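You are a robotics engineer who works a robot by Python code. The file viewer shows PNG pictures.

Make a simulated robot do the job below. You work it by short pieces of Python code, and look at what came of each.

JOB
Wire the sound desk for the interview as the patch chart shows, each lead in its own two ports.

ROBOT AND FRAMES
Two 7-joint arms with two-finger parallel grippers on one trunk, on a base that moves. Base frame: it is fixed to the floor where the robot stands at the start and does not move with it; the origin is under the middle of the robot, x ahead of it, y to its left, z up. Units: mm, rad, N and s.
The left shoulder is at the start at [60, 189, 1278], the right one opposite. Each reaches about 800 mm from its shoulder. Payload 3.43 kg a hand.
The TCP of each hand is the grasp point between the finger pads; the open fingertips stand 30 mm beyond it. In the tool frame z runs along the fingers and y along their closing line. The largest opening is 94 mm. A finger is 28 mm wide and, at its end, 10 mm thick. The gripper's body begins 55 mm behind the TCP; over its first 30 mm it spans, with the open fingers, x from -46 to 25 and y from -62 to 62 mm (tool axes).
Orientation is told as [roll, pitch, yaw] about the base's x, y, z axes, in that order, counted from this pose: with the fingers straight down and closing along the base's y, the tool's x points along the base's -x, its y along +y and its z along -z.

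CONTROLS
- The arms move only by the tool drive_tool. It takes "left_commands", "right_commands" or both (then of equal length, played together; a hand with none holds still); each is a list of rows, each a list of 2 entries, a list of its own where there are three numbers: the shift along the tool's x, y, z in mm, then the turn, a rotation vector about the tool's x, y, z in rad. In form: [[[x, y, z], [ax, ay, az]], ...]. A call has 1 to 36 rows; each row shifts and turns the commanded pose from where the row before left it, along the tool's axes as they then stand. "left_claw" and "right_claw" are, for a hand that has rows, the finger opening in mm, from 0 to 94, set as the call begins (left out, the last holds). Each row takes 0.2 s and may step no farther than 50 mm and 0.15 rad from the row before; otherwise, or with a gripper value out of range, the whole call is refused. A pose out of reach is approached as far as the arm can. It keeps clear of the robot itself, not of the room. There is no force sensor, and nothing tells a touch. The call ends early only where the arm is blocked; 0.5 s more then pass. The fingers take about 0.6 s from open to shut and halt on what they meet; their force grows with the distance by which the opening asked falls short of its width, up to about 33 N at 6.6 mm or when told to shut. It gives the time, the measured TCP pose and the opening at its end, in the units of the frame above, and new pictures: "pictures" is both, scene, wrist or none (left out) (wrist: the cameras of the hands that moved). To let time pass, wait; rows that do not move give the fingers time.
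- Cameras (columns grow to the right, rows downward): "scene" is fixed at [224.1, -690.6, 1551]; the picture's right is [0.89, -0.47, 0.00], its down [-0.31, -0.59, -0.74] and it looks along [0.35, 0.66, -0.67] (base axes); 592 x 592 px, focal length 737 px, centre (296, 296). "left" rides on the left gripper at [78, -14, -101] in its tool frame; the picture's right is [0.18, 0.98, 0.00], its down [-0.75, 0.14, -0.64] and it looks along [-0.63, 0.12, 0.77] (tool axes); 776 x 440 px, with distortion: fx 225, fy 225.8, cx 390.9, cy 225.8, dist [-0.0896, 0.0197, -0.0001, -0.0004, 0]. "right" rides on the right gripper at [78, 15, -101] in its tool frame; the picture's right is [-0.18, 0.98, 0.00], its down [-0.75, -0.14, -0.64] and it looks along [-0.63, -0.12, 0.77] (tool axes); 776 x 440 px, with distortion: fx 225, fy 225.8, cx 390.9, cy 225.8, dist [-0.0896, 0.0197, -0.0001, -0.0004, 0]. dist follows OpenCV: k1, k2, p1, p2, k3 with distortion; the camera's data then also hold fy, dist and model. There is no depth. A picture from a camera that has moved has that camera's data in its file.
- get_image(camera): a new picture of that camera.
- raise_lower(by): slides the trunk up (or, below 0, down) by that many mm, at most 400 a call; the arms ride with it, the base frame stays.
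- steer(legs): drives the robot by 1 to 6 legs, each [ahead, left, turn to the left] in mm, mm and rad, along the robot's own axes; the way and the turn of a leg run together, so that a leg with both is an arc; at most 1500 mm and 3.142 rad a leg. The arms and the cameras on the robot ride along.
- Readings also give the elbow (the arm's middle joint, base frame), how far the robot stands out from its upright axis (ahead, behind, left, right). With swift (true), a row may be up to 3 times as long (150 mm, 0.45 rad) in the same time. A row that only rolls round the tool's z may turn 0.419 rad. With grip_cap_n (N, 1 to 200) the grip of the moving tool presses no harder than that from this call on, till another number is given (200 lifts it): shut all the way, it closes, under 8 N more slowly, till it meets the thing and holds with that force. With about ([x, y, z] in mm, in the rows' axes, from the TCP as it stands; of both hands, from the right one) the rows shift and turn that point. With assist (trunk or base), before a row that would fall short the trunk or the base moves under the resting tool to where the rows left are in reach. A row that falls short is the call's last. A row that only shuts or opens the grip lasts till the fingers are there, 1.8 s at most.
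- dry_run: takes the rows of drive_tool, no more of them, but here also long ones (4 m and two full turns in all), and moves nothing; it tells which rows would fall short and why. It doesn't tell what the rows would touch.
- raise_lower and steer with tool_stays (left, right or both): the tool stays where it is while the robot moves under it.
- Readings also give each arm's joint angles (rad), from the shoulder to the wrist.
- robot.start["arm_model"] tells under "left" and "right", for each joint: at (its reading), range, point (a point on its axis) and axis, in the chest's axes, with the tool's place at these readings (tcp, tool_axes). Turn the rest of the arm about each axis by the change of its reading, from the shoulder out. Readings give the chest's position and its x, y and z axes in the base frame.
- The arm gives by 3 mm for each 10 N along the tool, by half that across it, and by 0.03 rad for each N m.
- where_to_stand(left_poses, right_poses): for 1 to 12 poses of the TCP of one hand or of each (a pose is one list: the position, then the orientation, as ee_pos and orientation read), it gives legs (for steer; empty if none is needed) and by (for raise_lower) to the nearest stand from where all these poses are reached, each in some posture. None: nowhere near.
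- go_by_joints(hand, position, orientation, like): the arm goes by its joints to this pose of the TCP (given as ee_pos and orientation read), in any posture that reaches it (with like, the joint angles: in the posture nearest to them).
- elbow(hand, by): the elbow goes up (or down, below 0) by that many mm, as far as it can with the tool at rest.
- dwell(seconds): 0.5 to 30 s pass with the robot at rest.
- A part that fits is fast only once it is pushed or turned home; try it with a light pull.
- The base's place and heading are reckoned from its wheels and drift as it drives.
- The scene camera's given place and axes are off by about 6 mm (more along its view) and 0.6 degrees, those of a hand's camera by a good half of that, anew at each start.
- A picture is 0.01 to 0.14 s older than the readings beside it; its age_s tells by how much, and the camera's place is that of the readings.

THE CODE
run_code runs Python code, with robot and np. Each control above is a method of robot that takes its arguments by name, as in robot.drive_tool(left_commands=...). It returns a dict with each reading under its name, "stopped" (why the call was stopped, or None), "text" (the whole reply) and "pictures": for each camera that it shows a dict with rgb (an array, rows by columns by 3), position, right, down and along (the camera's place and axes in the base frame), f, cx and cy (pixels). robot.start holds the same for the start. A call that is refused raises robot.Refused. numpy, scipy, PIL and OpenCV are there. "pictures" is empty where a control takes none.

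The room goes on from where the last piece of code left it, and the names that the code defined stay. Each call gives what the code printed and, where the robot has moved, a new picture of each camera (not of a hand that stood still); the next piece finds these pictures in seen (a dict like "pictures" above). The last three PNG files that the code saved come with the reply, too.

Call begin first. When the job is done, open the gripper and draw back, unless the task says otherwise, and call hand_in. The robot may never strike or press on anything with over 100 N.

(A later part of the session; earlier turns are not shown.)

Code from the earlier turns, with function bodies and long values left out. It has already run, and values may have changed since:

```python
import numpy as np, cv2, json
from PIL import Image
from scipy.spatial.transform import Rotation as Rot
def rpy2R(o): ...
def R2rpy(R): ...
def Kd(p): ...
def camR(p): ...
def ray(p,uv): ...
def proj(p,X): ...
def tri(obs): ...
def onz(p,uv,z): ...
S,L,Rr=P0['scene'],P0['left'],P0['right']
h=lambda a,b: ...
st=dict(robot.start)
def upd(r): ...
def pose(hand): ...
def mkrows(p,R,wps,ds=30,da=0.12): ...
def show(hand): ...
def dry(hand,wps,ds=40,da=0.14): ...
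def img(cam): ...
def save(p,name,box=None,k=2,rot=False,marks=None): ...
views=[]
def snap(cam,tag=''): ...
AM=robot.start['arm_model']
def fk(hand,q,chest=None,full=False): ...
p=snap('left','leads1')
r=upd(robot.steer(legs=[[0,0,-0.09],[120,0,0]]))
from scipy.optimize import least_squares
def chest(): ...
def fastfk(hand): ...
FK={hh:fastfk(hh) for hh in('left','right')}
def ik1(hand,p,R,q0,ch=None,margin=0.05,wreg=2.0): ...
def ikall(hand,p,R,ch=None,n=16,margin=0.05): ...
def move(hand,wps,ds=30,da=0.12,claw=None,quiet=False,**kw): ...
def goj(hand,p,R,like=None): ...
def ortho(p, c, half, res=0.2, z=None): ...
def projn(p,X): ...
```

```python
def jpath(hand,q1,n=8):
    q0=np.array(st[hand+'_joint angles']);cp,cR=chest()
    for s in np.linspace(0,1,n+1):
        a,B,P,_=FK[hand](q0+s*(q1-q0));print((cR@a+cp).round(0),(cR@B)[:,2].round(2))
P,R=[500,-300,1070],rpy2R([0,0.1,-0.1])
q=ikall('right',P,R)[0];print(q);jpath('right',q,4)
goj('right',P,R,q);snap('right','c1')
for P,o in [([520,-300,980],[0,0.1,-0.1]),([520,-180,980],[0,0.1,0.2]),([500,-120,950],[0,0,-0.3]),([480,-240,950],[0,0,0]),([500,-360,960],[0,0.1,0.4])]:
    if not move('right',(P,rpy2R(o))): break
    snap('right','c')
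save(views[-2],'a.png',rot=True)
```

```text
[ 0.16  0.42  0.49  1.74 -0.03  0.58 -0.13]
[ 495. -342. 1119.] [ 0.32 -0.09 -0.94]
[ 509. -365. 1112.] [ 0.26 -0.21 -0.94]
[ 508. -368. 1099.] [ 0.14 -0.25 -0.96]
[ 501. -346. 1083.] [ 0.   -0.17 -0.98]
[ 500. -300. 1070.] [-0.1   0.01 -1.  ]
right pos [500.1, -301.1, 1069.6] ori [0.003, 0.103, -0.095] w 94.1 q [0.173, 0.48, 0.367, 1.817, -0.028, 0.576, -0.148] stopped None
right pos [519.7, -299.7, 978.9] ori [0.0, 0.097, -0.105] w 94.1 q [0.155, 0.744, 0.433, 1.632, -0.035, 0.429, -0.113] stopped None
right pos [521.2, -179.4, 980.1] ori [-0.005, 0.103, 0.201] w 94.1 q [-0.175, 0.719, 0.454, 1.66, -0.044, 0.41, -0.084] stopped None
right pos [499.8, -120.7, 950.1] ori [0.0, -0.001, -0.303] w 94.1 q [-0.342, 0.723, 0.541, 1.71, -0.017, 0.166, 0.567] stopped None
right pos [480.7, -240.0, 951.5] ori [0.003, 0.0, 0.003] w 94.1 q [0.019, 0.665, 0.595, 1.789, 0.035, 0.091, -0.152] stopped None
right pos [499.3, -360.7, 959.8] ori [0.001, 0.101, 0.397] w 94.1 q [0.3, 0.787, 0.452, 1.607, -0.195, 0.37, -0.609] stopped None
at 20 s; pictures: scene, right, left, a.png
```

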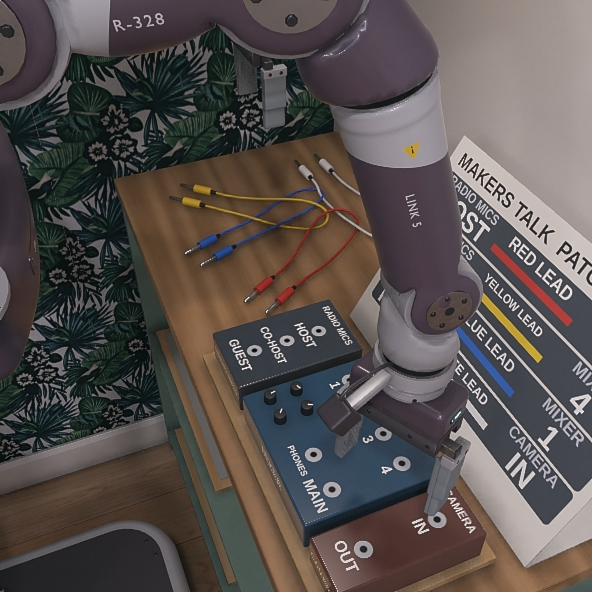

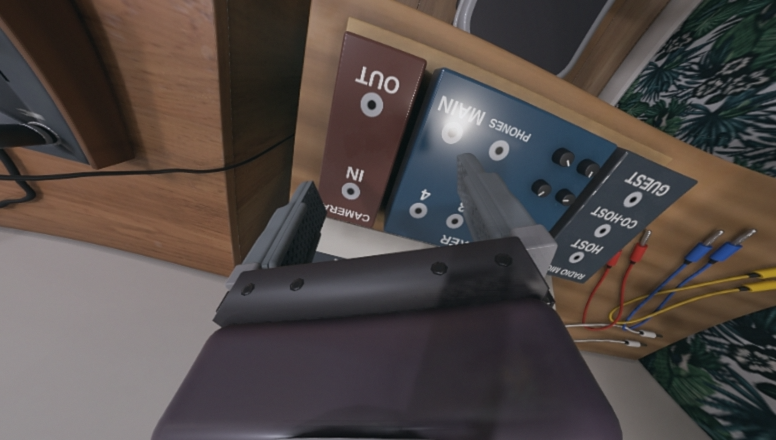

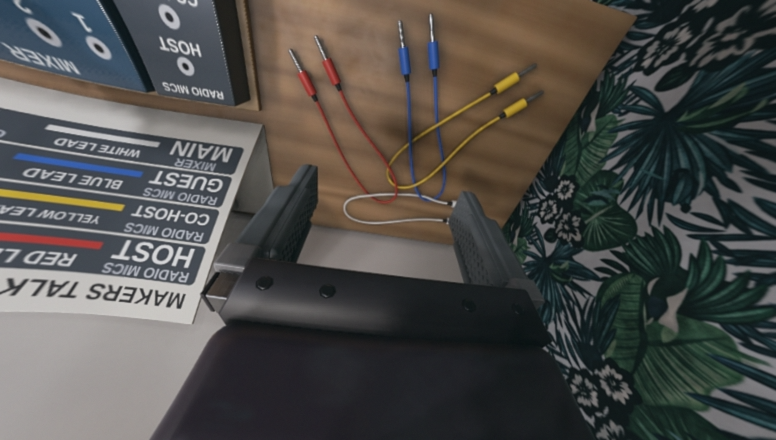

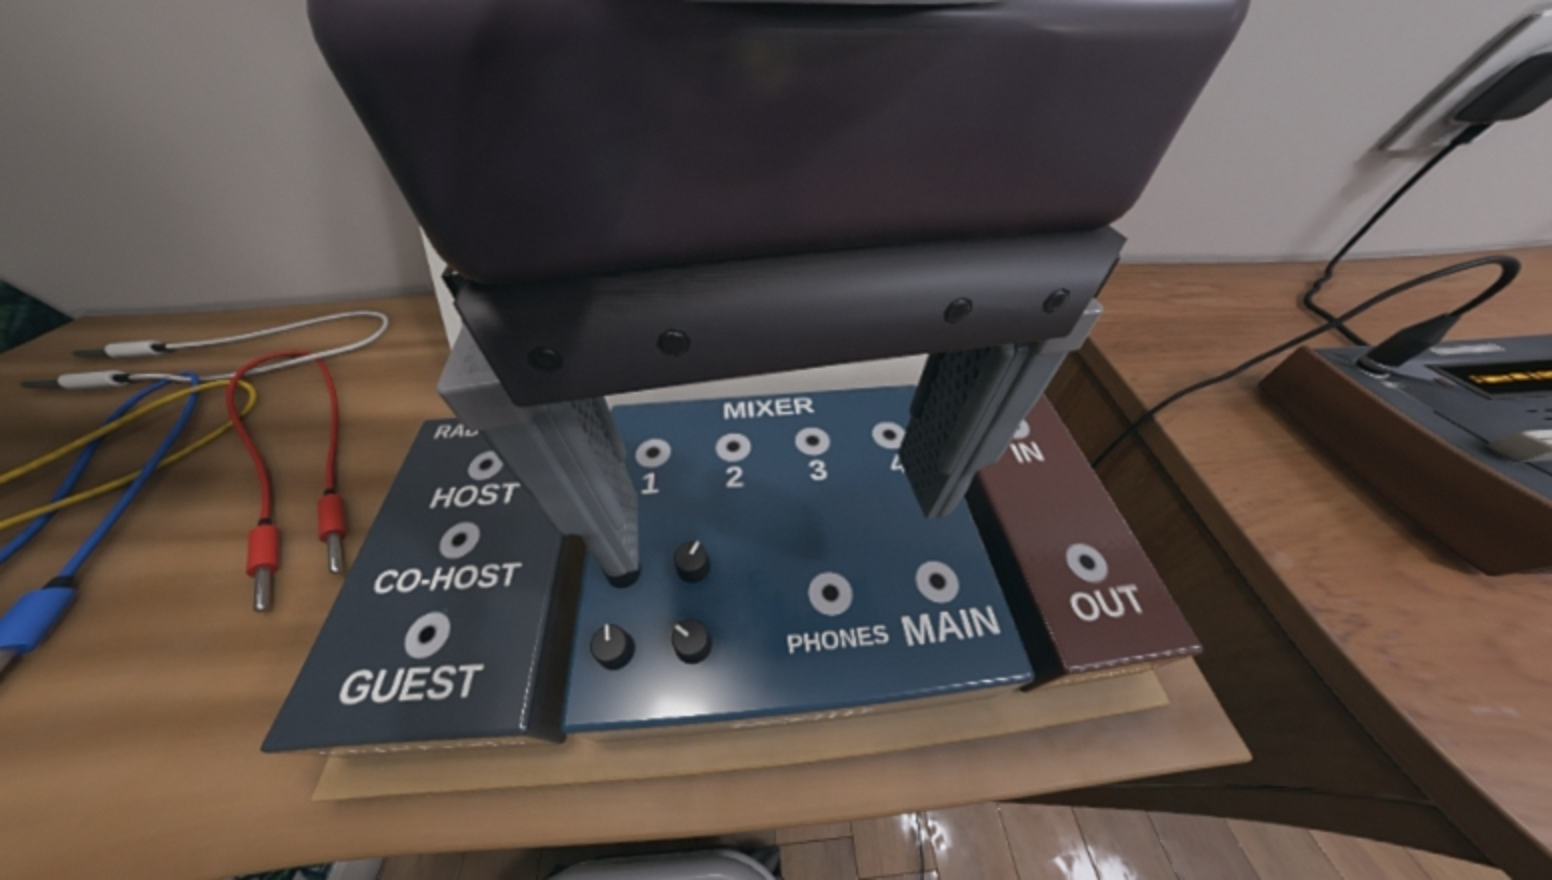

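```python
move('right',([500,-360,1080],rpy2R([0,0.1,-0.3])))
PARKR=(np.array([230,-560,1100.]),rpy2R([0,0.1,-1.4]))
wp=[([420,-480,1100],rpy2R([0,0.1,-0.85])),PARKR]
dry('right',wp); move('right',wp)
snap('scene','clear')
for P,o in [([540,20,1000],[0,0.1,-0.4]),([520,-100,970],[0,0.05,-0.2]),([500,-190,960],[0,0,-0.7]),([480,-250,950],[0,-0.1,-0.3]),([520,-150,940],[0.15,-0.2,0.1]),([510,-90,930],[0,-0.1,-0.7])]:
    if not move('left',(P,rpy2R(o))): break
    snap('left','c')
save(views[-2],'a.png',rot=True)
```

```text
right pos [499.9, -359.9, 1080.3] ori [-0.005, 0.096, -0.305] w 94.1 q [0.326, 0.504, 0.365, 1.73, -0.028, 0.635, -0.096] stopped None
10 every row is in reach
right pos [231.1, -562.3, 1097.3] ori [-0.002, 0.104, -1.392] w 94.1 q [1.285, 0.445, 0.368, 1.752, 0.0, 0.679, 0.012] stopped None
left pos [540.0, 20.9, 999.7] ori [0.006, 0.099, -0.405] w 94.0 q [-0.319, 0.777, 0.265, 1.742, -0.005, 0.456, 0.017] stopped None
left pos [520.2, -100.4, 972.5] ori [-0.005, 0.053, -0.198] w 94.0 q [-0.588, 0.927, 0.237, 1.553, 0.065, 0.466, 0.428] stopped None
left pos [500.6, -190.6, 958.2] ori [0.005, 0.003, -0.696] w 94.0 q [-0.777, 1.065, 0.182, 1.354, -0.007, 0.543, 0.183] stopped None
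left pos [480.5, -250.2, 951.1] ori [-0.002, -0.1, -0.298] w 94.0 q [-0.906, 1.138, 0.161, 1.237, -0.126, 0.525, 0.812] stopped None
left pos [521.2, -148.4, 937.9] ori [0.142, -0.199, 0.096] w 94.0 q [-0.792, 1.051, 0.288, 1.34, -0.501, 0.527, 1.442] stopped None
left pos [508.8, -90.6, 930.1] ori [0.003, -0.099, -0.697] w 94.0 q [-0.604, 1.021, 0.164, 1.751, -0.035, 0.105, 0.038] stopped None
at 35 s; pictures: scene, right, left, a.png
```

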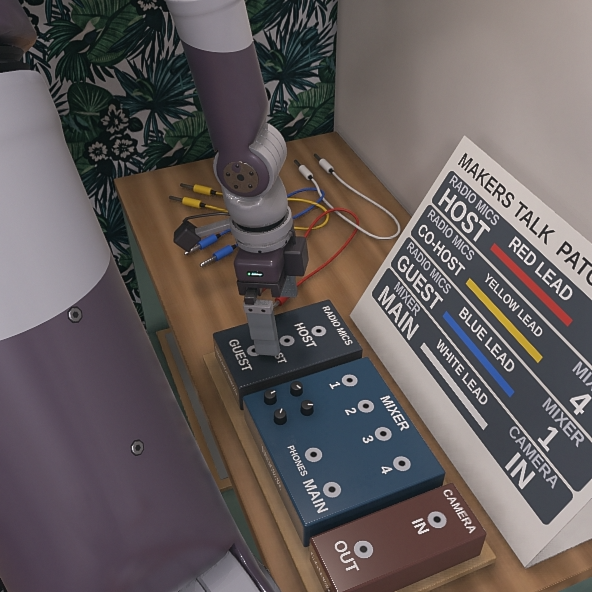

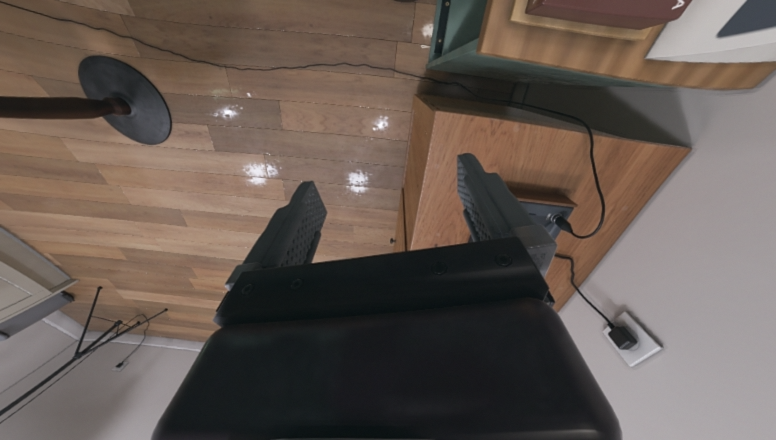

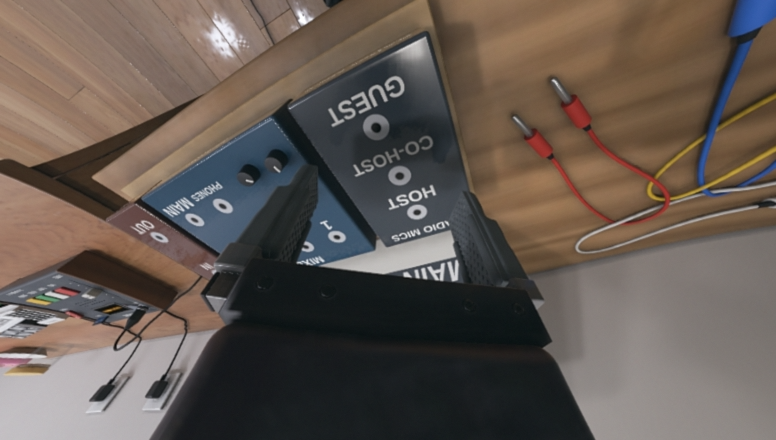

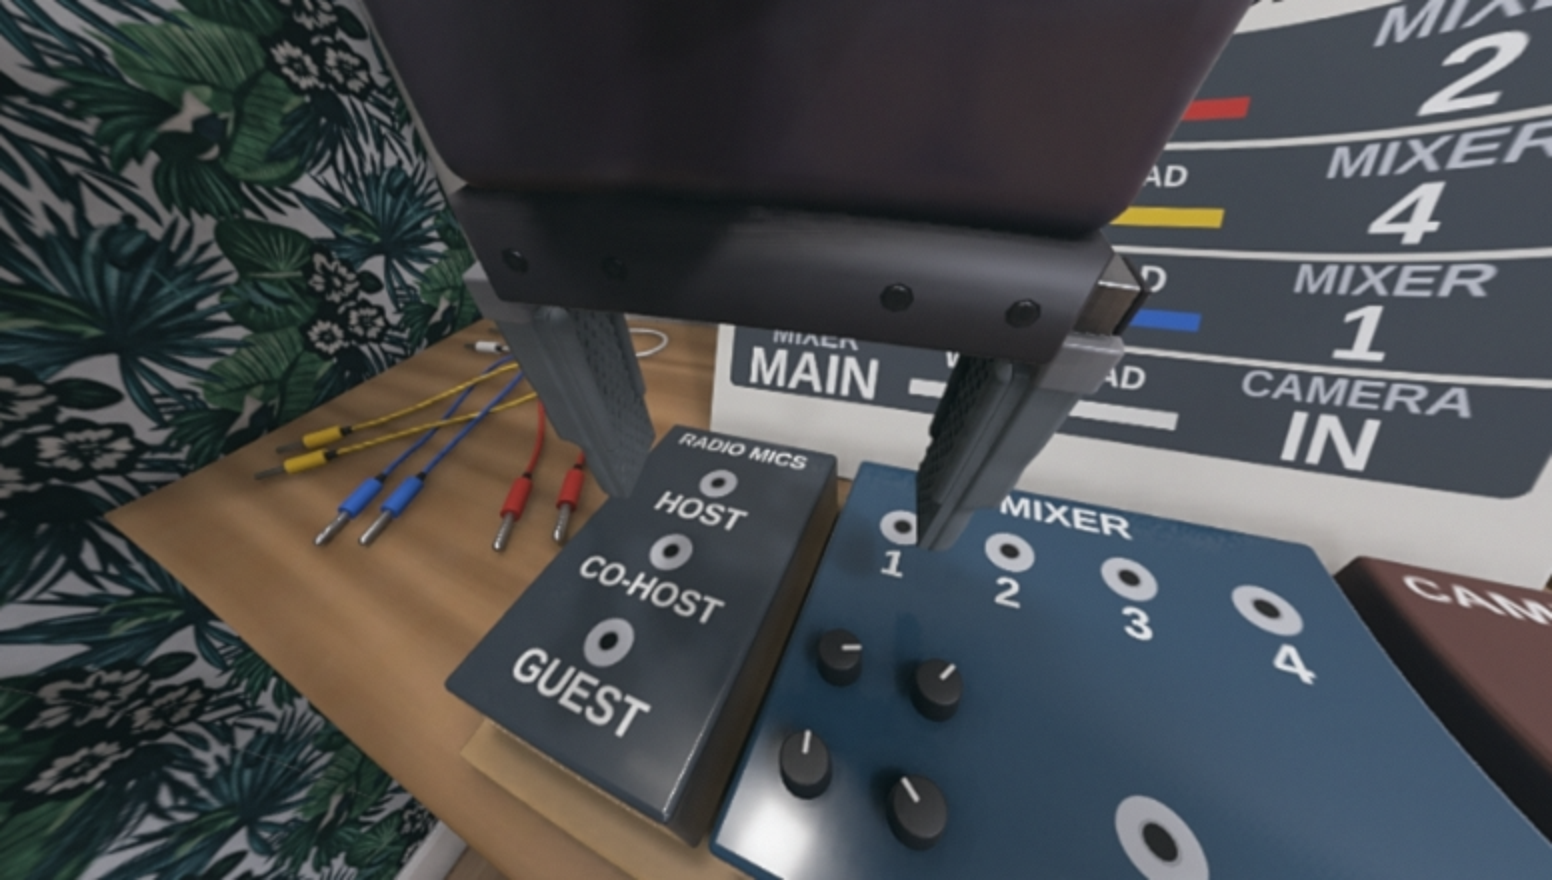

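```python
print('stand',onz(seen['right'],(125,102),0))
ports={'HOST':[570,-92,862],'COHOST':[525.6,-89,862],'GUEST':[480.4,-85,862],'1':[562,-185.7,862],'2':[558,-229,862],'3':[556,-272,862],'4':[553,-316,862],'MAIN':[465,-309,862],'OUT':[459,-384,862]}
ports['IN']=list(onz(S,h(874,1039),862));ports['PH']=list(onz(S,h(627,908),862))
ports={k:np.array(v,float) for k,v in ports.items()}
def ringtpl(res,Ro=10.,Ri=3.8,half=13):
    n=int(2*half/res)+1;g=(np.arange(n)-(n-1)/2)*res;r=np.hypot(*np.meshgrid(g,g))
    T=np.where(r<Ri,0.05,np.where(r<Ro,0.7,0.25)).astype(np.float32)
    return cv2.GaussianBlur(T,(0,0),0.7/res)
def findport(p,c,search=10,res=0.25):
    O=ortho(p,c,13+search,res);G=cv2.cvtColor(O,cv2.COLOR_RGB2GRAY).astype(np.float32)
    M=cv2.matchTemplate(G,ringtpl(res),cv2.TM_CCOEFF_NORMED);i,j=np.unravel_index(M.argmax(),M.shape)
    if not(0<i<M.shape[0]-1 and 0<j<M.shape[1]-1): return None,0
    di=.5*(M[i-1,j]-M[i+1,j])/(M[i-1,j]-2*M[i,j]+M[i+1,j]);dj=.5*(M[i,j-1]-M[i,j+1])/(M[i,j-1]-2*M[i,j]+M[i,j+1])
    X=np.array([c[0]+search-(i+di)*res,c[1]+search-(j+dj)*res,c[2]]);return X,float(M[i,j])
cv=[v for v in views if v['base'][0]>100 or v['cam']=='scene']
tiles=[]
obs=[]
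for vi,v in enumerate(cv):
    s=v['cam']+':'
    for n,c in ports.items():
        uv=projn(v,c)[0]
        if not(15<uv[0]<v['rgb'].shape[1]-15 and 12<uv[1]<v['rgb'].shape[0]-12): continue
        X,sc=findport(v,c,12)
        if sc>0.75: obs.append((vi,n,projn(v,X)[0],sc)); s+=f' {n}({X[0]-c[0]:.1f},{X[1]-c[1]:.1f};{sc:.2f})'
    print(s)
Image.fromarray(np.hstack([ortho(cv[-1],ports['GUEST'],25,0.1),ortho(cv[-2],ports['MAIN'],25,0.1)])).save('a.png')
```

```text
stand [-1176.18  -538.57     0.  ]
scene: HOST(3.8,3.3;0.98) COHOST(2.6,3.9;0.98) GUEST(2.5,3.5;0.98) 1(3.6,3.2;0.98) 2(3.7,2.2;0.98) 3(1.9,0.9;0.98) 4(1.0,0.5;0.98) MAIN(3.3,0.5;0.97) OUT(2.8,0.0;0.96) IN(0.0,0.2;0.98) PH(-0.4,-0.4;0.98)
right: 1(-6.5,-5.6;0.97) 2(-6.5,-5.1;0.96) 3(-8.4,-5.1;0.95) 4(-9.4,-3.9;0.97) OUT(-4.7,-1.4;0.95) IN(-10.6,-1.7;0.96)
left: HOST(2.9,-2.6;0.97) 1(2.0,-1.1;0.98) 2(1.8,-1.4;0.98)
right: HOST(-5.7,-7.9;0.96) COHOST(-5.6,-7.0;0.97) GUEST(-4.5,-7.0;0.97) 1(-6.2,-5.3;0.80) 2(-6.0,-5.5;0.95) 3(-7.9,-5.8;0.97) 4(-8.9,-5.0;0.97) MAIN(-4.2,-4.4;0.96) OUT(-4.8,-3.0;0.95) IN(-10.0,-3.4;0.96) PH(-8.0,-6.3;0.90)
right: HOST(-6.9,-8.8;0.96) COHOST(-6.5,-7.8;0.97) GUEST(-5.0,-7.7;0.96) 1(-7.5,-5.9;0.97) 3(-9.4,-5.3;0.95) 4(-10.4,-4.3;0.95) MAIN(-5.0,-3.5;0.95) OUT(-5.8,-1.6;0.93) PH(-8.7,-5.8;0.82)
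right: GUEST(-3.4,-6.4;0.93) 1(-6.2,-4.0;0.95) 2(-6.1,-3.3;0.96) 4(-9.0,-1.5;0.96) MAIN(-3.2,-0.8;0.94) OUT(-3.7,1.6;0.94) IN(-10.2,1.4;0.95) PH(-6.9,-3.6;0.96)
right: HOST(-9.3,-3.7;0.94) COHOST(-8.1,-2.8;0.89) 1(-9.7,0.6;0.95) 2(-9.5,1.8;0.91) MAIN(-5.8,4.9;0.94) OUT(-6.3,8.0;0.93) PH(-9.5,1.6;0.95)
right: HOST(-9.5,-8.5;0.86) COHOST(-8.6,-7.6;0.95) GUEST(-6.6,-7.5;0.94) 1(-9.9,-4.7;0.94) 2(-9.8,-3.7;0.95) 3(-11.7,-3.2;0.95) MAIN(-6.3,-1.0;0.94) OUT(-6.9,1.7;0.93) PH(-10.1,-4.0;0.95)
right: COHOST(-4.1,-11.8;0.96) GUEST(-2.4,-11.7;0.96) 3(-7.1,-8.7;0.95) 4(-8.2,-7.3;0.95) OUT(-3.1,-4.3;0.93) IN(-9.3,-4.7;0.95) PH(-6.2,-9.4;0.92)
scene: HOST(3.8,3.3;0.98) COHOST(2.6,3.9;0.98) GUEST(2.5,3.5;0.98) 1(3.6,3.2;0.98) 2(3.7,2.2;0.98) 3(1.9,0.9;0.98) 4(1.0,0.5;0.98) MAIN(3.3,0.6;0.97) OUT(2.8,0.0;0.96) IN(0.0,0.2;0.98) PH(-0.4,-0.4;0.98)
left: COHOST(2.3,-4.0;0.98) GUEST(3.3,-3.7;0.97) 1(1.7,-3.8;0.98) 2(1.6,-4.2;0.97) 3(-0.4,-5.0;0.97) 4(-1.6,-4.9;0.97) MAIN(2.3,-3.5;0.97) OUT(1.3,-3.4;0.96) IN(-3.1,-4.5;0.96) PH(-1.0,-4.9;0.98)
left: HOST(1.2,-5.6;0.96) COHOST(0.9,-4.3;0.94) GUEST(1.9,-3.9;0.95) 3(-1.9,-4.4;0.98) 4(-3.1,-3.9;0.98) MAIN(1.1,-2.6;0.97) OUT(-0.0,-1.8;0.96) IN(-4.6,-2.9;0.97) PH(-2.4,-4.4;0.98)
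left: HOST(-1.1,-7.8;0.96) COHOST(-1.0,-6.6;0.97) GUEST(0.2,-6.5;0.95) 1(-1.7,-5.5;0.98) 2(-1.8,-5.5;0.97) 3(-3.8,-5.9;0.97) 4(-4.9,-5.2;0.95) MAIN(-0.6,-4.3;0.91) OUT(-1.4,-3.4;0.96)
left: HOST(0.3,-7.6;0.95) COHOST(0.5,-6.3;0.97) GUEST(1.8,-6.1;0.96) 2(-0.7,-4.6;0.97) 3(-2.8,-4.7;0.97) 4(-4.0,-3.8;0.97) MAIN(0.9,-2.6;0.96) OUT(-0.2,-1.1;0.96) PH(-2.7,-4.8;0.94)
left: HOST(2.7,-5.3;0.97) COHOST(2.6,-3.9;0.95) GUEST(3.5,-3.6;0.97) 1(1.6,-2.7;0.78) 2(1.4,-3.4;0.97) 3(-0.9,-3.7;0.97) 4(-2.2,-3.0;0.97)
left: HOST(-0.4,-6.3;0.97) COHOST(-0.3,-5.0;0.96) GUEST(0.8,-4.7;0.88) 1(-1.3,-4.2;0.97) MAIN(-0.3,-2.9;0.96) OUT(-1.5,-2.1;0.94) PH(-3.7,-4.7;0.97)
at 35 s; pictures: a.png
```

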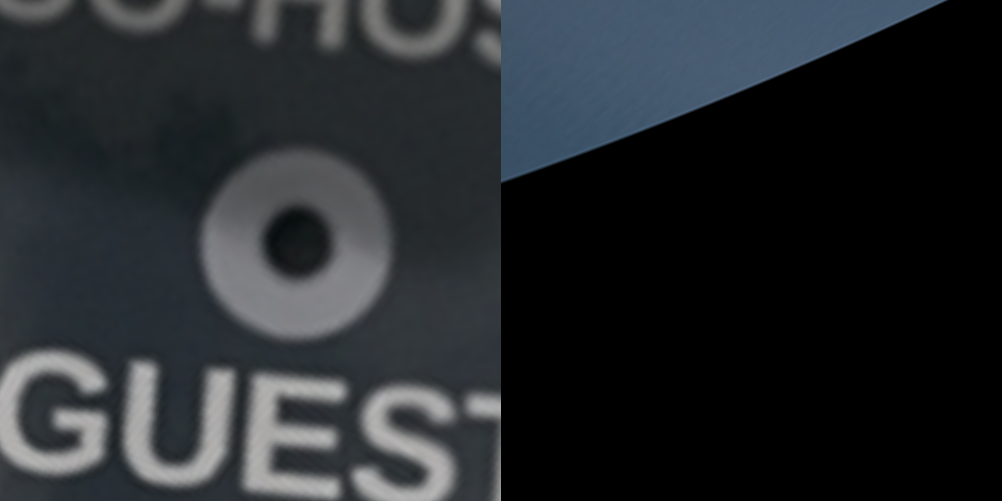

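```python
CAL={c:np.zeros(6) for c in('left','right','scene')}
def applyoff(p,x):
    Rc=camR(p);U,_,Vt=np.linalg.svd(Rc);Rc=U@Vt
    q=dict(p);q['position']=np.array(p['position'])+Rc@x[:3];Rn=Rc@cv2.Rodrigues(np.array(x[3:],float))[0]
    q['right'],q['down'],q['along']=Rn[:,0],Rn[:,1],Rn[:,2];return q
def cal(p,cam=None): return applyoff(p,CAL[cam or p['cam']])
names=list(ports)
def bundle(cv,obs,sp=0.4,sa=0.002,su=0.15):
    nv=len(cv)
    def unpack(x):
        C={c:x[6*i:6*i+6]*[1,1,1,.001,.001,.001] for i,c in enumerate(('left','right','scene'))}
        Pp=x[18:18+3*len(names)].reshape(-1,3);V=x[18+3*len(names):].reshape(nv,6)*[1,1,1,.001,.001,.001];return C,Pp,V
    def res(x,raw=False):
        C,Pp,V=unpack(x);cams=[applyoff(applyoff(v,C[v['cam']]),V[i]*(v['cam']!='scene')) for i,v in enumerate(cv)]
        r=np.concatenate([(projn(cams[vi],Pp[names.index(n)])[0]-uv) for vi,n,uv,sc in obs])
        if raw: return r.reshape(-1,2)
        pr=[C['left']/[3,3,3,.006,.006,.006],C['right']/[3,3,3,.006,.006,.006],C['scene']/[6,6,9,.01,.01,.01],(V/[sp,sp,sp,sa,sa,sa]).ravel(),(Pp[:,2]-Pp[:,2].mean())/0.3]
        return np.concatenate([r/su]+pr)
    x0=np.r_[np.zeros(18),np.array([ports[n] for n in names]).ravel(),np.zeros(nv*6)]
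    s=least_squares(res,x0,loss='soft_l1',f_scale=2)
    return unpack(s.x),res(s.x,True),s
(C,Pp,V),rr,s=bundle(cv,obs)
np.set_printoptions(precision=3)
print(C);print(dict(zip(names,Pp)));print(V*[1,1,1,1000,1000,1000]);print('rms',rr.std(),np.abs(rr).max())
cov=np.linalg.inv(s.jac.T@s.jac);print(np.sqrt(np.diag(cov))[:24])
```

```text
{'left': array([ 1.984, -2.749, -2.188,  0.002,  0.004, -0.001]), 'right': array([ 3.661,  3.414, -1.216, -0.   , -0.002,  0.   ]), 'scene': array([-0.945,  2.731,  7.159, -0.005,  0.   ,  0.01 ])}
{'HOST': array([569.308, -94.257, 859.012]), 'COHOST': array([524.356, -90.084, 859.032]), 'GUEST': array([479.667, -85.894, 859.033]), '1': array([ 560.537, -186.88 ,  859.048]), '2': array([ 556.475, -230.773,  859.038]), '3': array([ 552.398, -274.613,  859.044]), '4': array([ 548.302, -318.43 ,  859.011]), 'MAIN': array([ 463.775, -310.475,  859.031]), 'OUT': array([ 456.893, -385.199,  858.993]), 'IN': array([ 541.436, -393.12 ,  858.998]), 'PH': array([ 468.179, -261.62 ,  859.036])}
[[ 0.    -0.     0.    -0.     0.     0.   ]
 [-0.138  0.191 -0.411  0.618 -0.228 -0.685]
 [-0.101  0.001 -0.045  0.131 -0.763 -0.031]
 [ 0.29  -0.57   0.87   1.726  0.253  1.497]
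 [ 0.148 -0.099  0.865 -0.665  0.863 -0.228]
 [-0.041  0.111 -0.432  0.307 -1.049 -0.249]
 [ 0.183  0.363 -0.431 -2.083 -0.111  0.074]
 [-0.315  0.39   0.317 -2.358 -0.481  0.204]
 [-0.073 -0.407 -0.414  2.334  0.563 -0.486]
 [-0.     0.    -0.     0.     0.     0.   ]
 [-0.14  -0.547 -0.27   1.762  0.575  1.416]
 [ 0.2    0.213  0.886 -0.722 -0.172  0.093]
 [ 0.362  0.143  0.256 -0.874  0.279  1.263]
 [-0.522  0.471 -0.606 -1.093 -0.716 -1.114]
 [ 0.017 -0.198  0.159  1.056  1.048 -0.628]
 [ 0.172 -0.157 -0.258  0.116  0.214 -1.038]]
rms 0.05362381901794077 0.4326484545877065
[0.619 1.005 0.946 1.71  1.408 1.391 0.655 0.893 1.038 1.786 1.396 1.46  1.689 1.892 1.552 1.763 1.845 1.804 0.562 0.586 1.295 0.552 0.583 1.293]
at 35 s; pictures: none, as the robot has not moved
```

```python
CAL=C; ports={n:Pp[i].copy() for i,n in enumerate(names)}
lv=[]
for P,o in [([540,0,980],[0,0,-0.3]),([590,110,920],[0,0,-0.1]),([590,260,920],[0,0,0.1]),([700,230,900],[0,-0.1,0]),([740,180,890],[0,-0.2,-0.1])]:
    if not move('left',(P,rpy2R(o))): break
    lv.append(snap('left','leads'))
save(lv[-1],'a.png',(200,0,600,270),3.5,rot=True)
save(lv[-2],'b.png',(200,0,600,270),3.5,rot=True)
```

```text
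left pos [539.7, 0.6, 980.2] ori [0.003, 0.0, -0.299] w 94.0 q [-0.367, 0.873, 0.152, 1.845, -0.01, 0.271, 0.175] stopped None
left pos [591.3, 108.1, 921.8] ori [-0.003, 0.005, -0.103] w 94.0 q [-0.056, 1.059, 0.171, 1.67, 0.016, 0.246, 0.033] stopped None
left pos [589.7, 261.9, 919.5] ori [-0.004, -0.002, 0.101] w 94.0 q [0.326, 1.061, 0.188, 1.641, 0.019, 0.248, -0.148] stopped None
left pos [699.5, 230.2, 898.8] ori [0.008, -0.095, 0.004] w 94.0 q [0.215, 1.316, 0.059, 1.227, 0.012, 0.44, -0.126] stopped None
left pos [741.0, 178.3, 892.7] ori [-0.002, -0.207, -0.102] w 94.0 q [0.122, 1.401, 0.035, 1.103, 0.08, 0.398, -0.201] stopped None
at 42 s; pictures: scene, left, a.png, b.png
```

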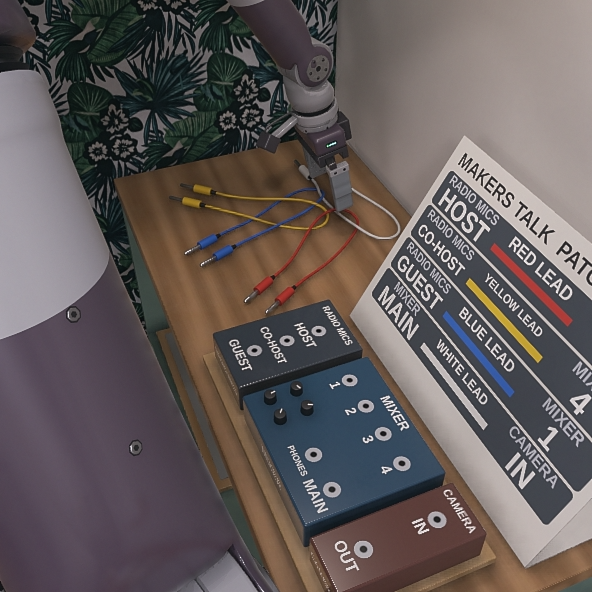

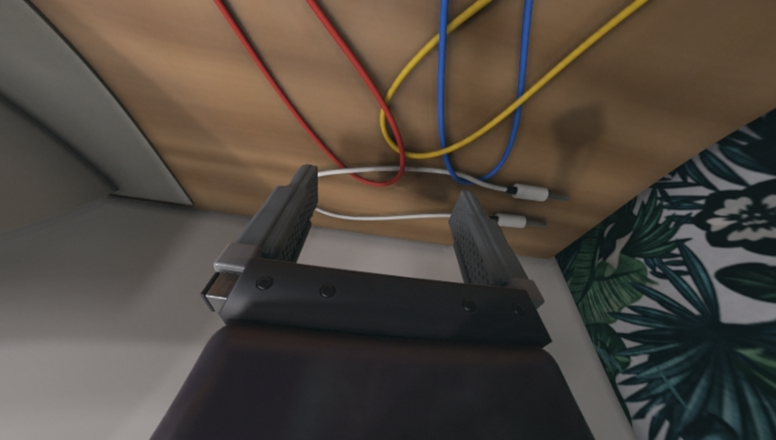

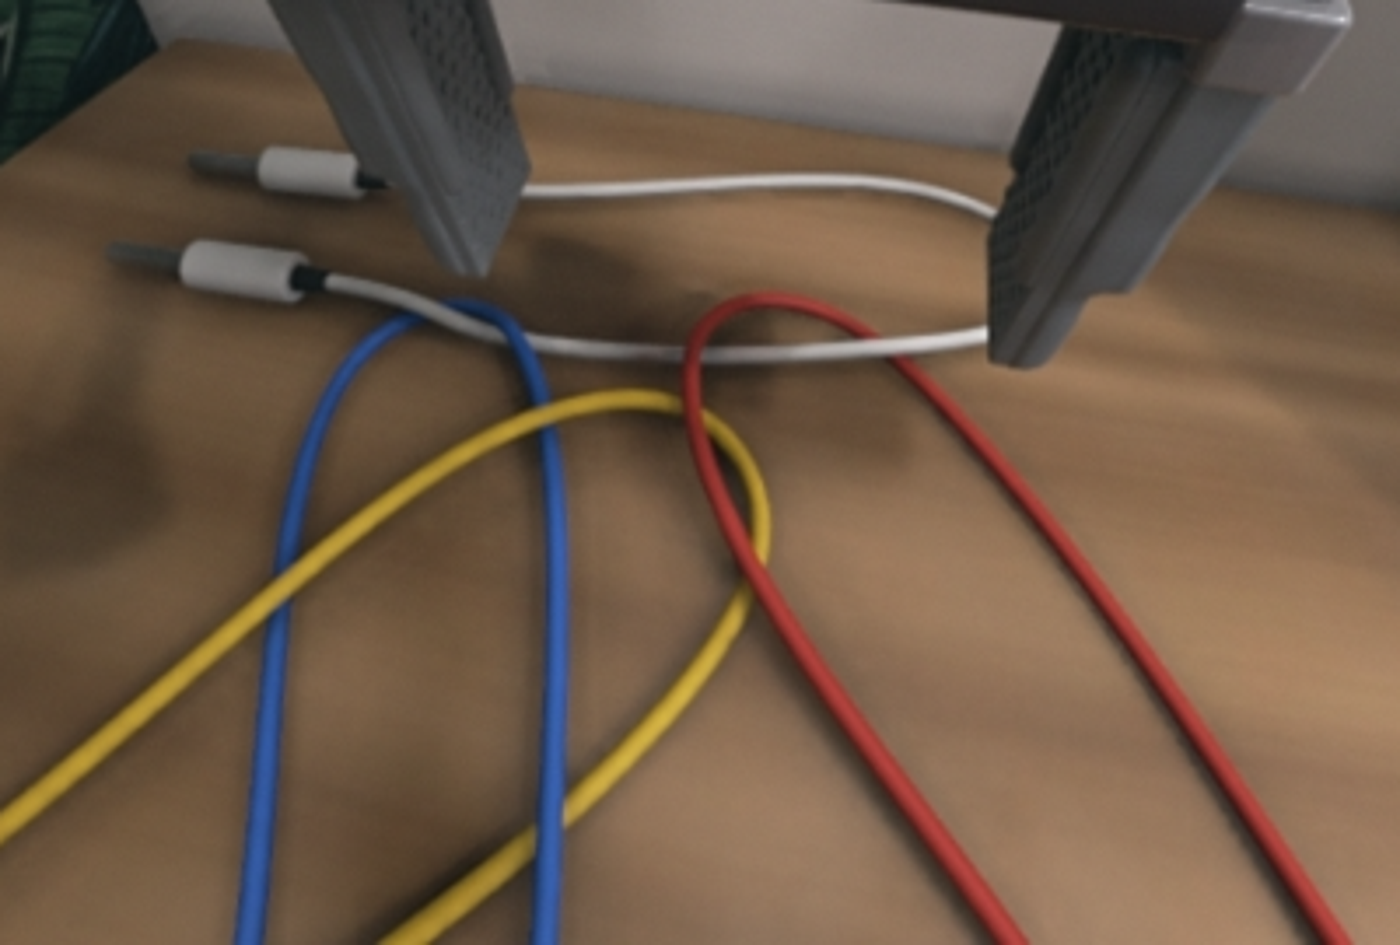

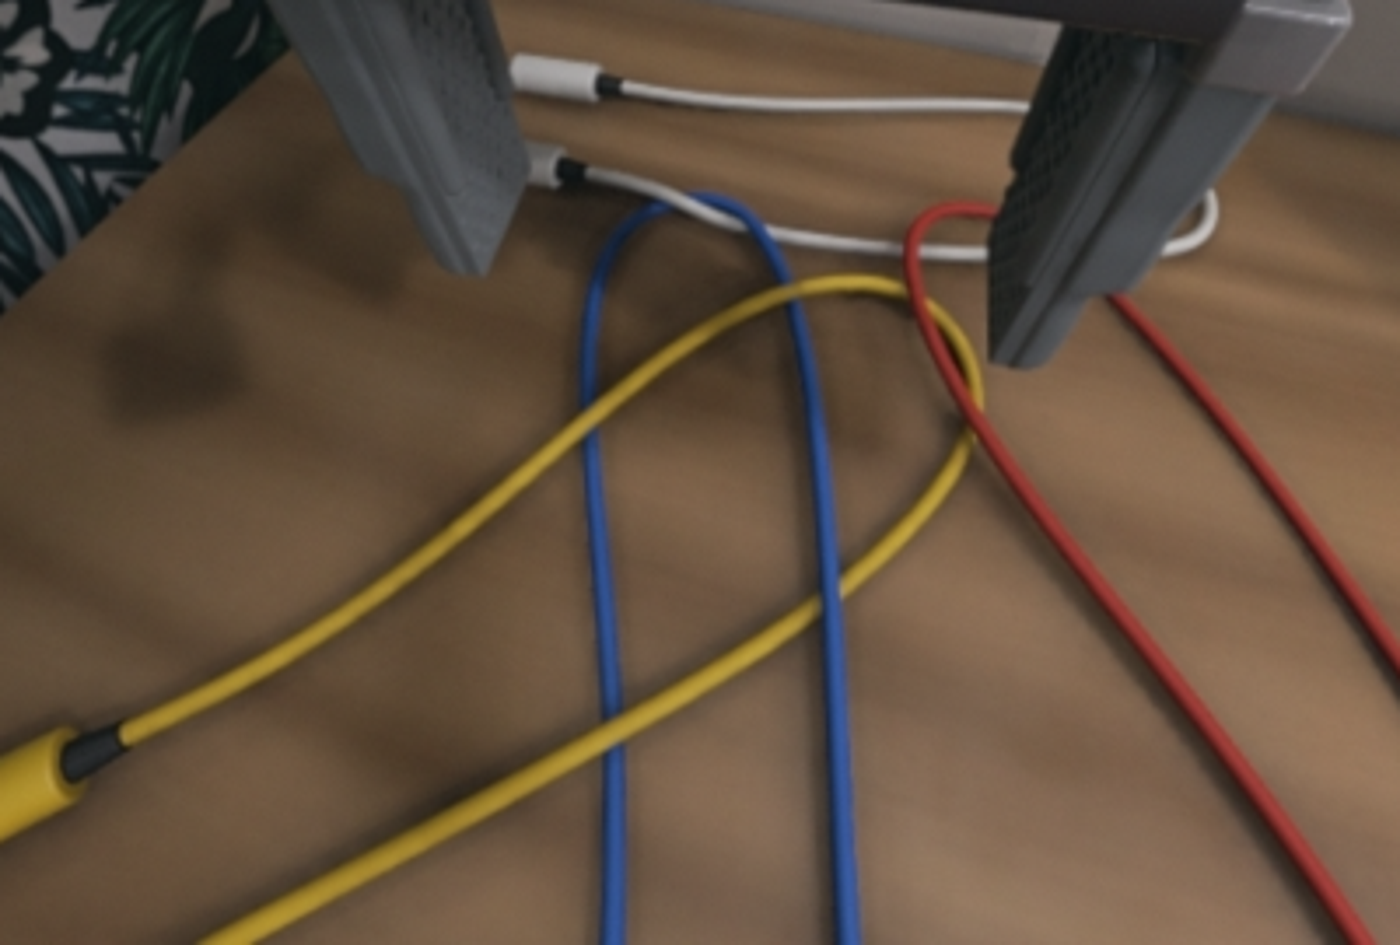

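```python
move('left',([640,150,980],rpy2R([0,0,-0.1])));lv.append(snap('left','leads'))
# table height by matching texture between views
def ncc(a,b):
    a=cv2.cvtColor(a,cv2.COLOR_RGB2GRAY).astype(float);b=cv2.cvtColor(b,cv2.COLOR_RGB2GRAY).astype(float)
    a-=cv2.GaussianBlur(a,(0,0),10);b-=cv2.GaussianBlur(b,(0,0),10);return (a*b).sum()/np.sqrt((a*a).sum()*(b*b).sum())
A,B,C0=cal(lv[1]),cal(lv[2]),cal(lv[0])
for z in np.arange(803,816,1.):
    print(z,round(ncc(ortho(A,(545,198,z),(25,35),.4),ortho(B,(545,198,z),(25,35),.4)),3),round(ncc(ortho(A,(575,58,z),(25,35),.4),ortho(C0,(575,58,z),(25,35),.4)),3))
def grid(O,c,half,res,step=10):
    O=O.copy();hx,hy=(half,half) if np.isscalar(half) else half
    for x in np.arange(np.ceil((c[0]-hx)/step)*step,c[0]+hx,step):
        i=int(round((c[0]+hx-x)/res));O[i,::4]=(0,255,0);cv2.putText(O,str(int(x)),(2,i-2),0,0.4,(255,255,255),1)
    for y in np.arange(np.ceil((c[1]-hy)/step)*step,c[1]+hy,step):
        j=int(round((c[1]+hy-y)/res));O[::4,j]=(0,255,0);cv2.putText(O,str(int(y)),(j+2,12),0,0.4,(255,255,255),1)
    return O
def top(p,c,half,res,step=10): return grid(ortho(p,c,half,res),c,half,res,step)
Image.fromarray(np.hstack([top(A,(540,198,809),(45,40),.12),top(B,(540,198,809),(45,40),.12)])).save('a.png')
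Image.fromarray(top(cal(lv[-1]),(680,200,806),(230,260),.45,50)).save('b.png')
```

```text
left pos [638.2, 150.8, 976.6] ori [-0.001, -0.003, -0.103] w 94.0 q [0.056, 0.972, 0.143, 1.569, 0.007, 0.452, -0.07] stopped None
803.0 0.143 0.174
804.0 0.359 0.269
805.0 0.595 0.37
806.0 0.733 0.472
807.0 0.681 0.573
808.0 0.461 0.66
809.0 0.196 0.728
810.0 0.006 0.766
811.0 -0.073 0.771
812.0 -0.088 0.736
813.0 -0.094 0.664
814.0 -0.111 0.561
815.0 -0.131 0.439
at 44 s; pictures: scene, left, a.png, b.png
```

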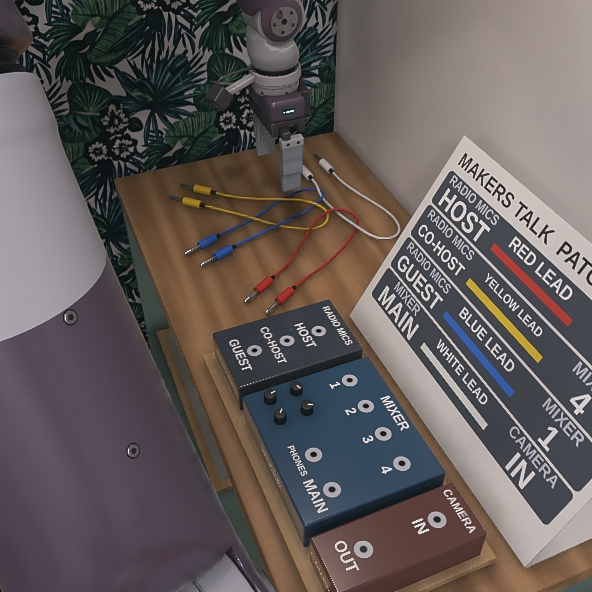

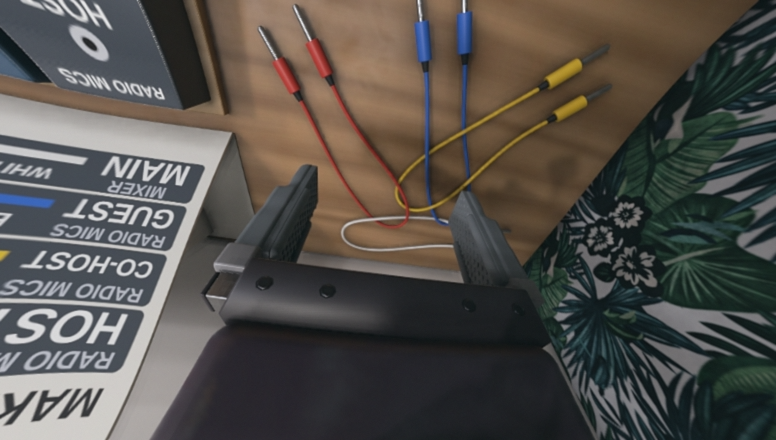

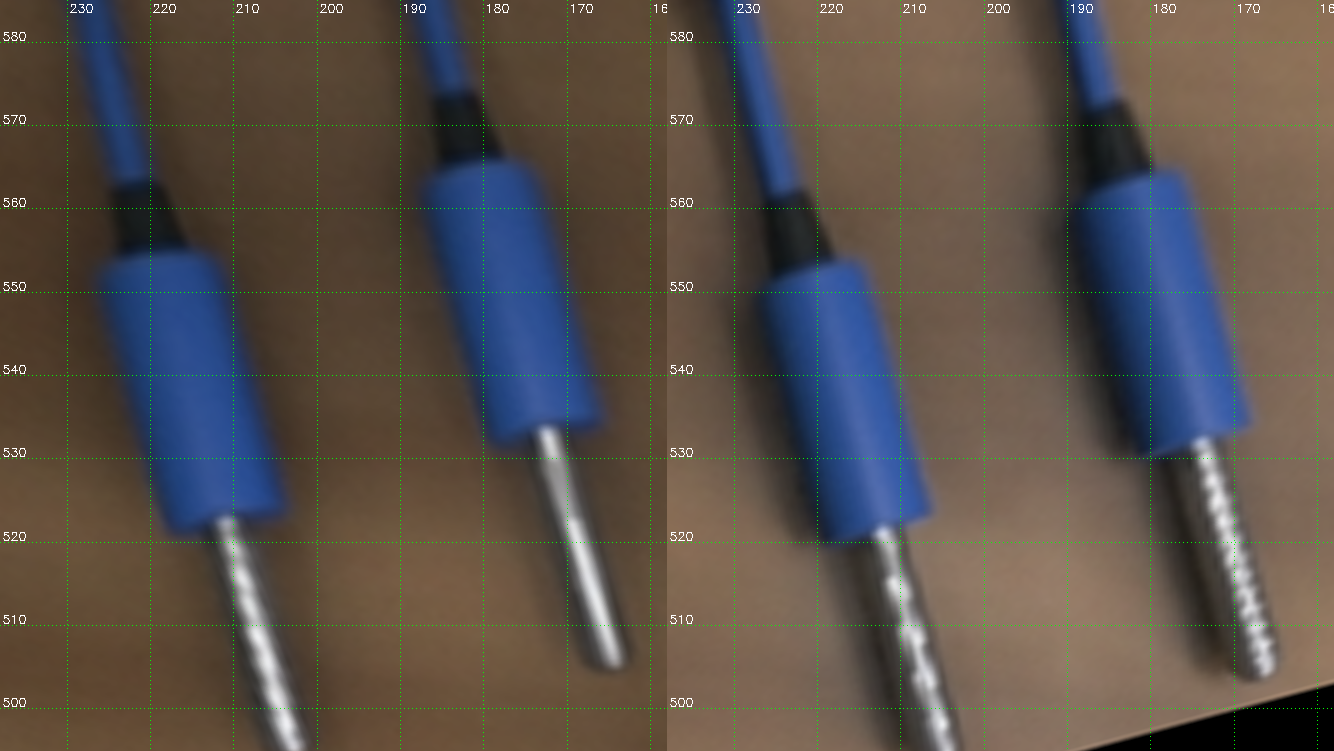

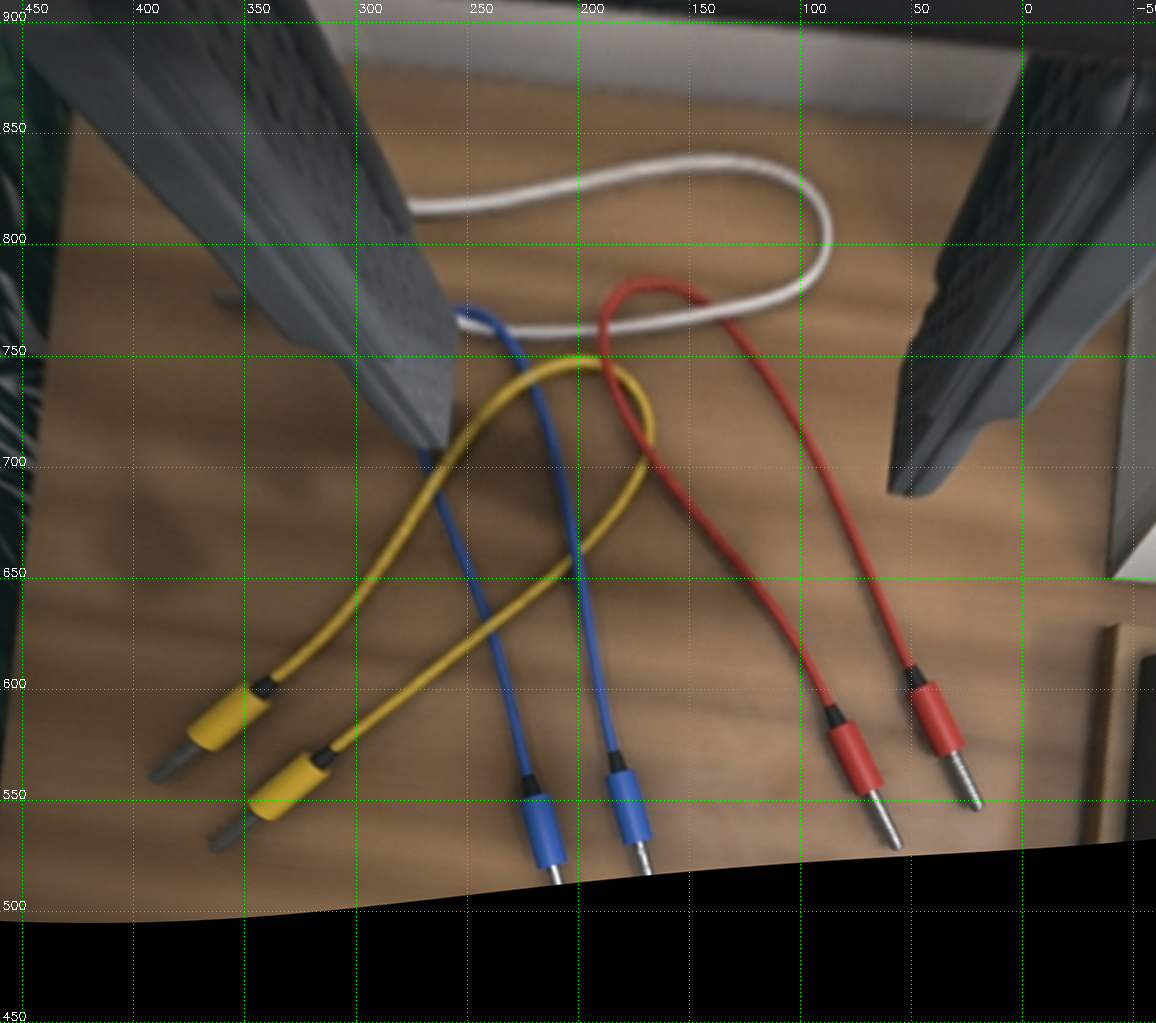

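```python
np.set_printoptions(precision=2)
ZT=802.
DN=np.array([0,0,-1.])
def unit(v): v=np.array(v,float);return v/np.linalg.norm(v)
def tiltgrasp(s,a,th=np.radians(45),d=23,hk=0.8,zt=None):
    a=unit([a[0],a[1],0]);z=np.cos(th)*a+np.sin(th)*DN;x=np.sin(th)*a-np.cos(th)*DN;R=np.stack([x,np.cross(z,x),z],1)
    K=np.array([s[0],s[1],(zt or ZT)+hk])-d*a
    return K-R@np.array([-14,0,30.]),R
def insR(yaw,th=np.radians(45)):
    n=np.array([np.cos(yaw),np.sin(yaw),0]);z=np.cos(th)*DN+np.sin(th)*n;x=np.sin(th)*DN-np.cos(th)*n
    return np.stack([x,np.cross(z,x),z],1)
def chdz(dz): c=chest();return (c[0]+[0,0,dz],c[1])
G={'r1':((554,67.5),(-.905,-.425)),'r2':((572,31),(-.91,-.41)),'b1':((521,212),(-.97,-.25)),'b2':((532,173.5),(-.97,-.25)),'y1':((545,343),(-.6,.8)),'y2':((576,370),(-.6,.8))}
for n,(s_,a_) in G.items():
    p,R=tiltgrasp(s_,a_)
    for dz in(0,-100,-200): print(n,dz,ikall('left',p,R,chdz(dz),n=10))
for hand,n,yaw in[('left','HOST',-0.1),('left','HOST',-0.5),('left','GUEST',-0.4),('left','MAIN',-0.4),('right','2',-0.1),('right','2',0.4),('right','4',0.0),('right','4',0.4),('right','1',0.3),('right','IN',0)]:
    R=insR(yaw);p=ports[n]+[0,0,3]-R@np.array([14,0,30.])
    for dz in(0,-100): print(hand,n,yaw,dz,ikall(hand,p,R,chdz(dz),n=10))
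```

```text
r1 0 []
r1 -100 [array([ 0.05,  1.47,  0.17,  0.77, -2.8 , -1.46, -2.82])]
r1 -200 [array([ 0.05,  1.14,  0.24,  0.98, -2.8 , -1.51, -2.81])]
r2 0 []
r2 -100 [array([-0.02,  1.63,  0.03,  0.6 , -2.77, -1.59, -2.73])]
r2 -200 [array([-0.02,  1.25,  0.17,  0.84, -2.77, -1.59, -2.73])]
b1 0 []
b1 -100 []
b1 -200 []
b2 0 []
b2 -100 []
b2 -200 []
y1 0 [array([ 0.16,  1.55,  0.42,  0.65,  2.43, -1.14,  2.66])]
y1 -100 [array([ 0.16,  1.11,  0.61,  0.9 ,  2.43, -1.13,  2.67])]
y1 -200 [array([ 0.16,  0.8 ,  0.64,  1.1 ,  2.45, -1.2 ,  2.6 ])]
y2 0 [array([ 0.21,  1.76,  0.19,  0.5 ,  2.44, -1.25,  2.52])]
y2 -100 [array([ 0.21,  1.25,  0.47,  0.78,  2.43, -1.21,  2.56])]
y2 -200 [array([ 0.21,  0.93,  0.53,  0.97,  2.45, -1.26,  2.51])]
left HOST -0.1 0 [array([-0.75,  0.79,  1.23,  0.91,  0.93, -0.64, -0.24]), array([-0.75,  0.82,  1.14,  1.  , -2.25,  0.67,  2.95])]
left HOST -0.1 -100 [array([-0.75,  0.35,  1.33,  1.12,  1.09, -0.57, -0.43]), array([-0.75,  0.59,  0.88,  1.5 , -2.25,  0.67,  2.95])]
left HOST -0.5 0 [array([-0.58,  0.97,  0.8 ,  1.42,  0.17, -0.83,  0.01])]
left HOST -0.5 -100 [array([-0.58,  0.61,  0.8 ,  1.68,  0.18, -0.73, -0.01])]
left GUEST -0.4 0 [array([-0.85,  0.79,  1.12,  1.4 ,  0.48, -0.93,  0.11])]
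left GUEST -0.4 -100 [array([-0.85,  0.34,  1.16,  1.67,  0.53, -0.81,  0.03])]
left MAIN -0.4 0 [array([-1.19,  1.13,  0.82,  0.7 ,  1.46, -0.58, -0.73]), array([-1.19,  1.28,  0.39,  1.09, -1.86,  0.61,  2.63])]
left MAIN -0.4 -100 [array([-1.19,  0.78,  0.87,  0.95,  1.54, -0.58, -0.82]), array([-1.19,  0.97,  0.41,  1.33, -1.78,  0.59,  2.53])]
right 2 -0.1 0 [array([-0.06,  0.94,  0.85,  1.61,  0.05, -1.04,  0.02])]
right 2 -0.1 -100 [array([-0.06,  0.59,  0.79,  1.92,  0.06, -0.95,  0.01])]
right 2 0.4 0 [array([ 0.23,  1.12,  0.5 ,  1.76, -0.6 , -0.98, -0.2 ])]
right 2 0.4 -100 [array([ 0.23,  0.82,  0.43,  2.06, -0.63, -0.91, -0.14]), array([ 0.23,  0.18,  1.44,  1.35,  2.27,  0.66, -2.95])]
right 4 0.0 0 [array([ 0.35,  1.07,  0.61,  1.72, -0.37, -1.02, -0.13])]
right 4 0.0 -100 [array([ 0.35,  0.75,  0.53,  2.03, -0.39, -0.94, -0.1 ]), array([ 0.36,  0.05,  1.61,  1.25,  2.54,  0.58, -2.95])]
right 4 0.4 0 [array([ 0.52,  1.19,  0.36,  1.75, -0.9 , -0.87, -0.17]), array([ 0.52,  0.69,  1.36,  0.94,  1.99,  0.71, -2.95]), array([0.52, 1.25, 0.25, 1.82, 2.25, 0.88, 2.95])]
right 4 0.4 -100 [array([ 0.52,  0.89,  0.3 ,  2.02, -0.96, -0.82, -0.08]), array([ 0.52,  0.43,  1.1 ,  1.47,  1.99,  0.71, -2.95])]
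right 1 0.3 0 [array([ 0.01,  1.06,  0.63,  1.72, -0.33, -1.04, -0.12])]
right 1 0.3 -100 [array([ 0.01,  0.74,  0.56,  2.03, -0.35, -0.96, -0.09])]
right IN 0 0 [array([ 0.6 ,  1.14,  0.45,  1.71, -0.6 , -0.91, -0.13]), array([ 0.6 ,  0.63,  1.5 ,  0.83,  2.31,  0.65, -2.95])]
right IN 0 -100 [array([ 0.6 ,  0.84,  0.38,  1.99, -0.64, -0.85, -0.07]), array([ 0.6 ,  0.33,  1.25,  1.38,  2.31,  0.65, -2.95])]
at 44 s; pictures: none, as the robot has not moved
```

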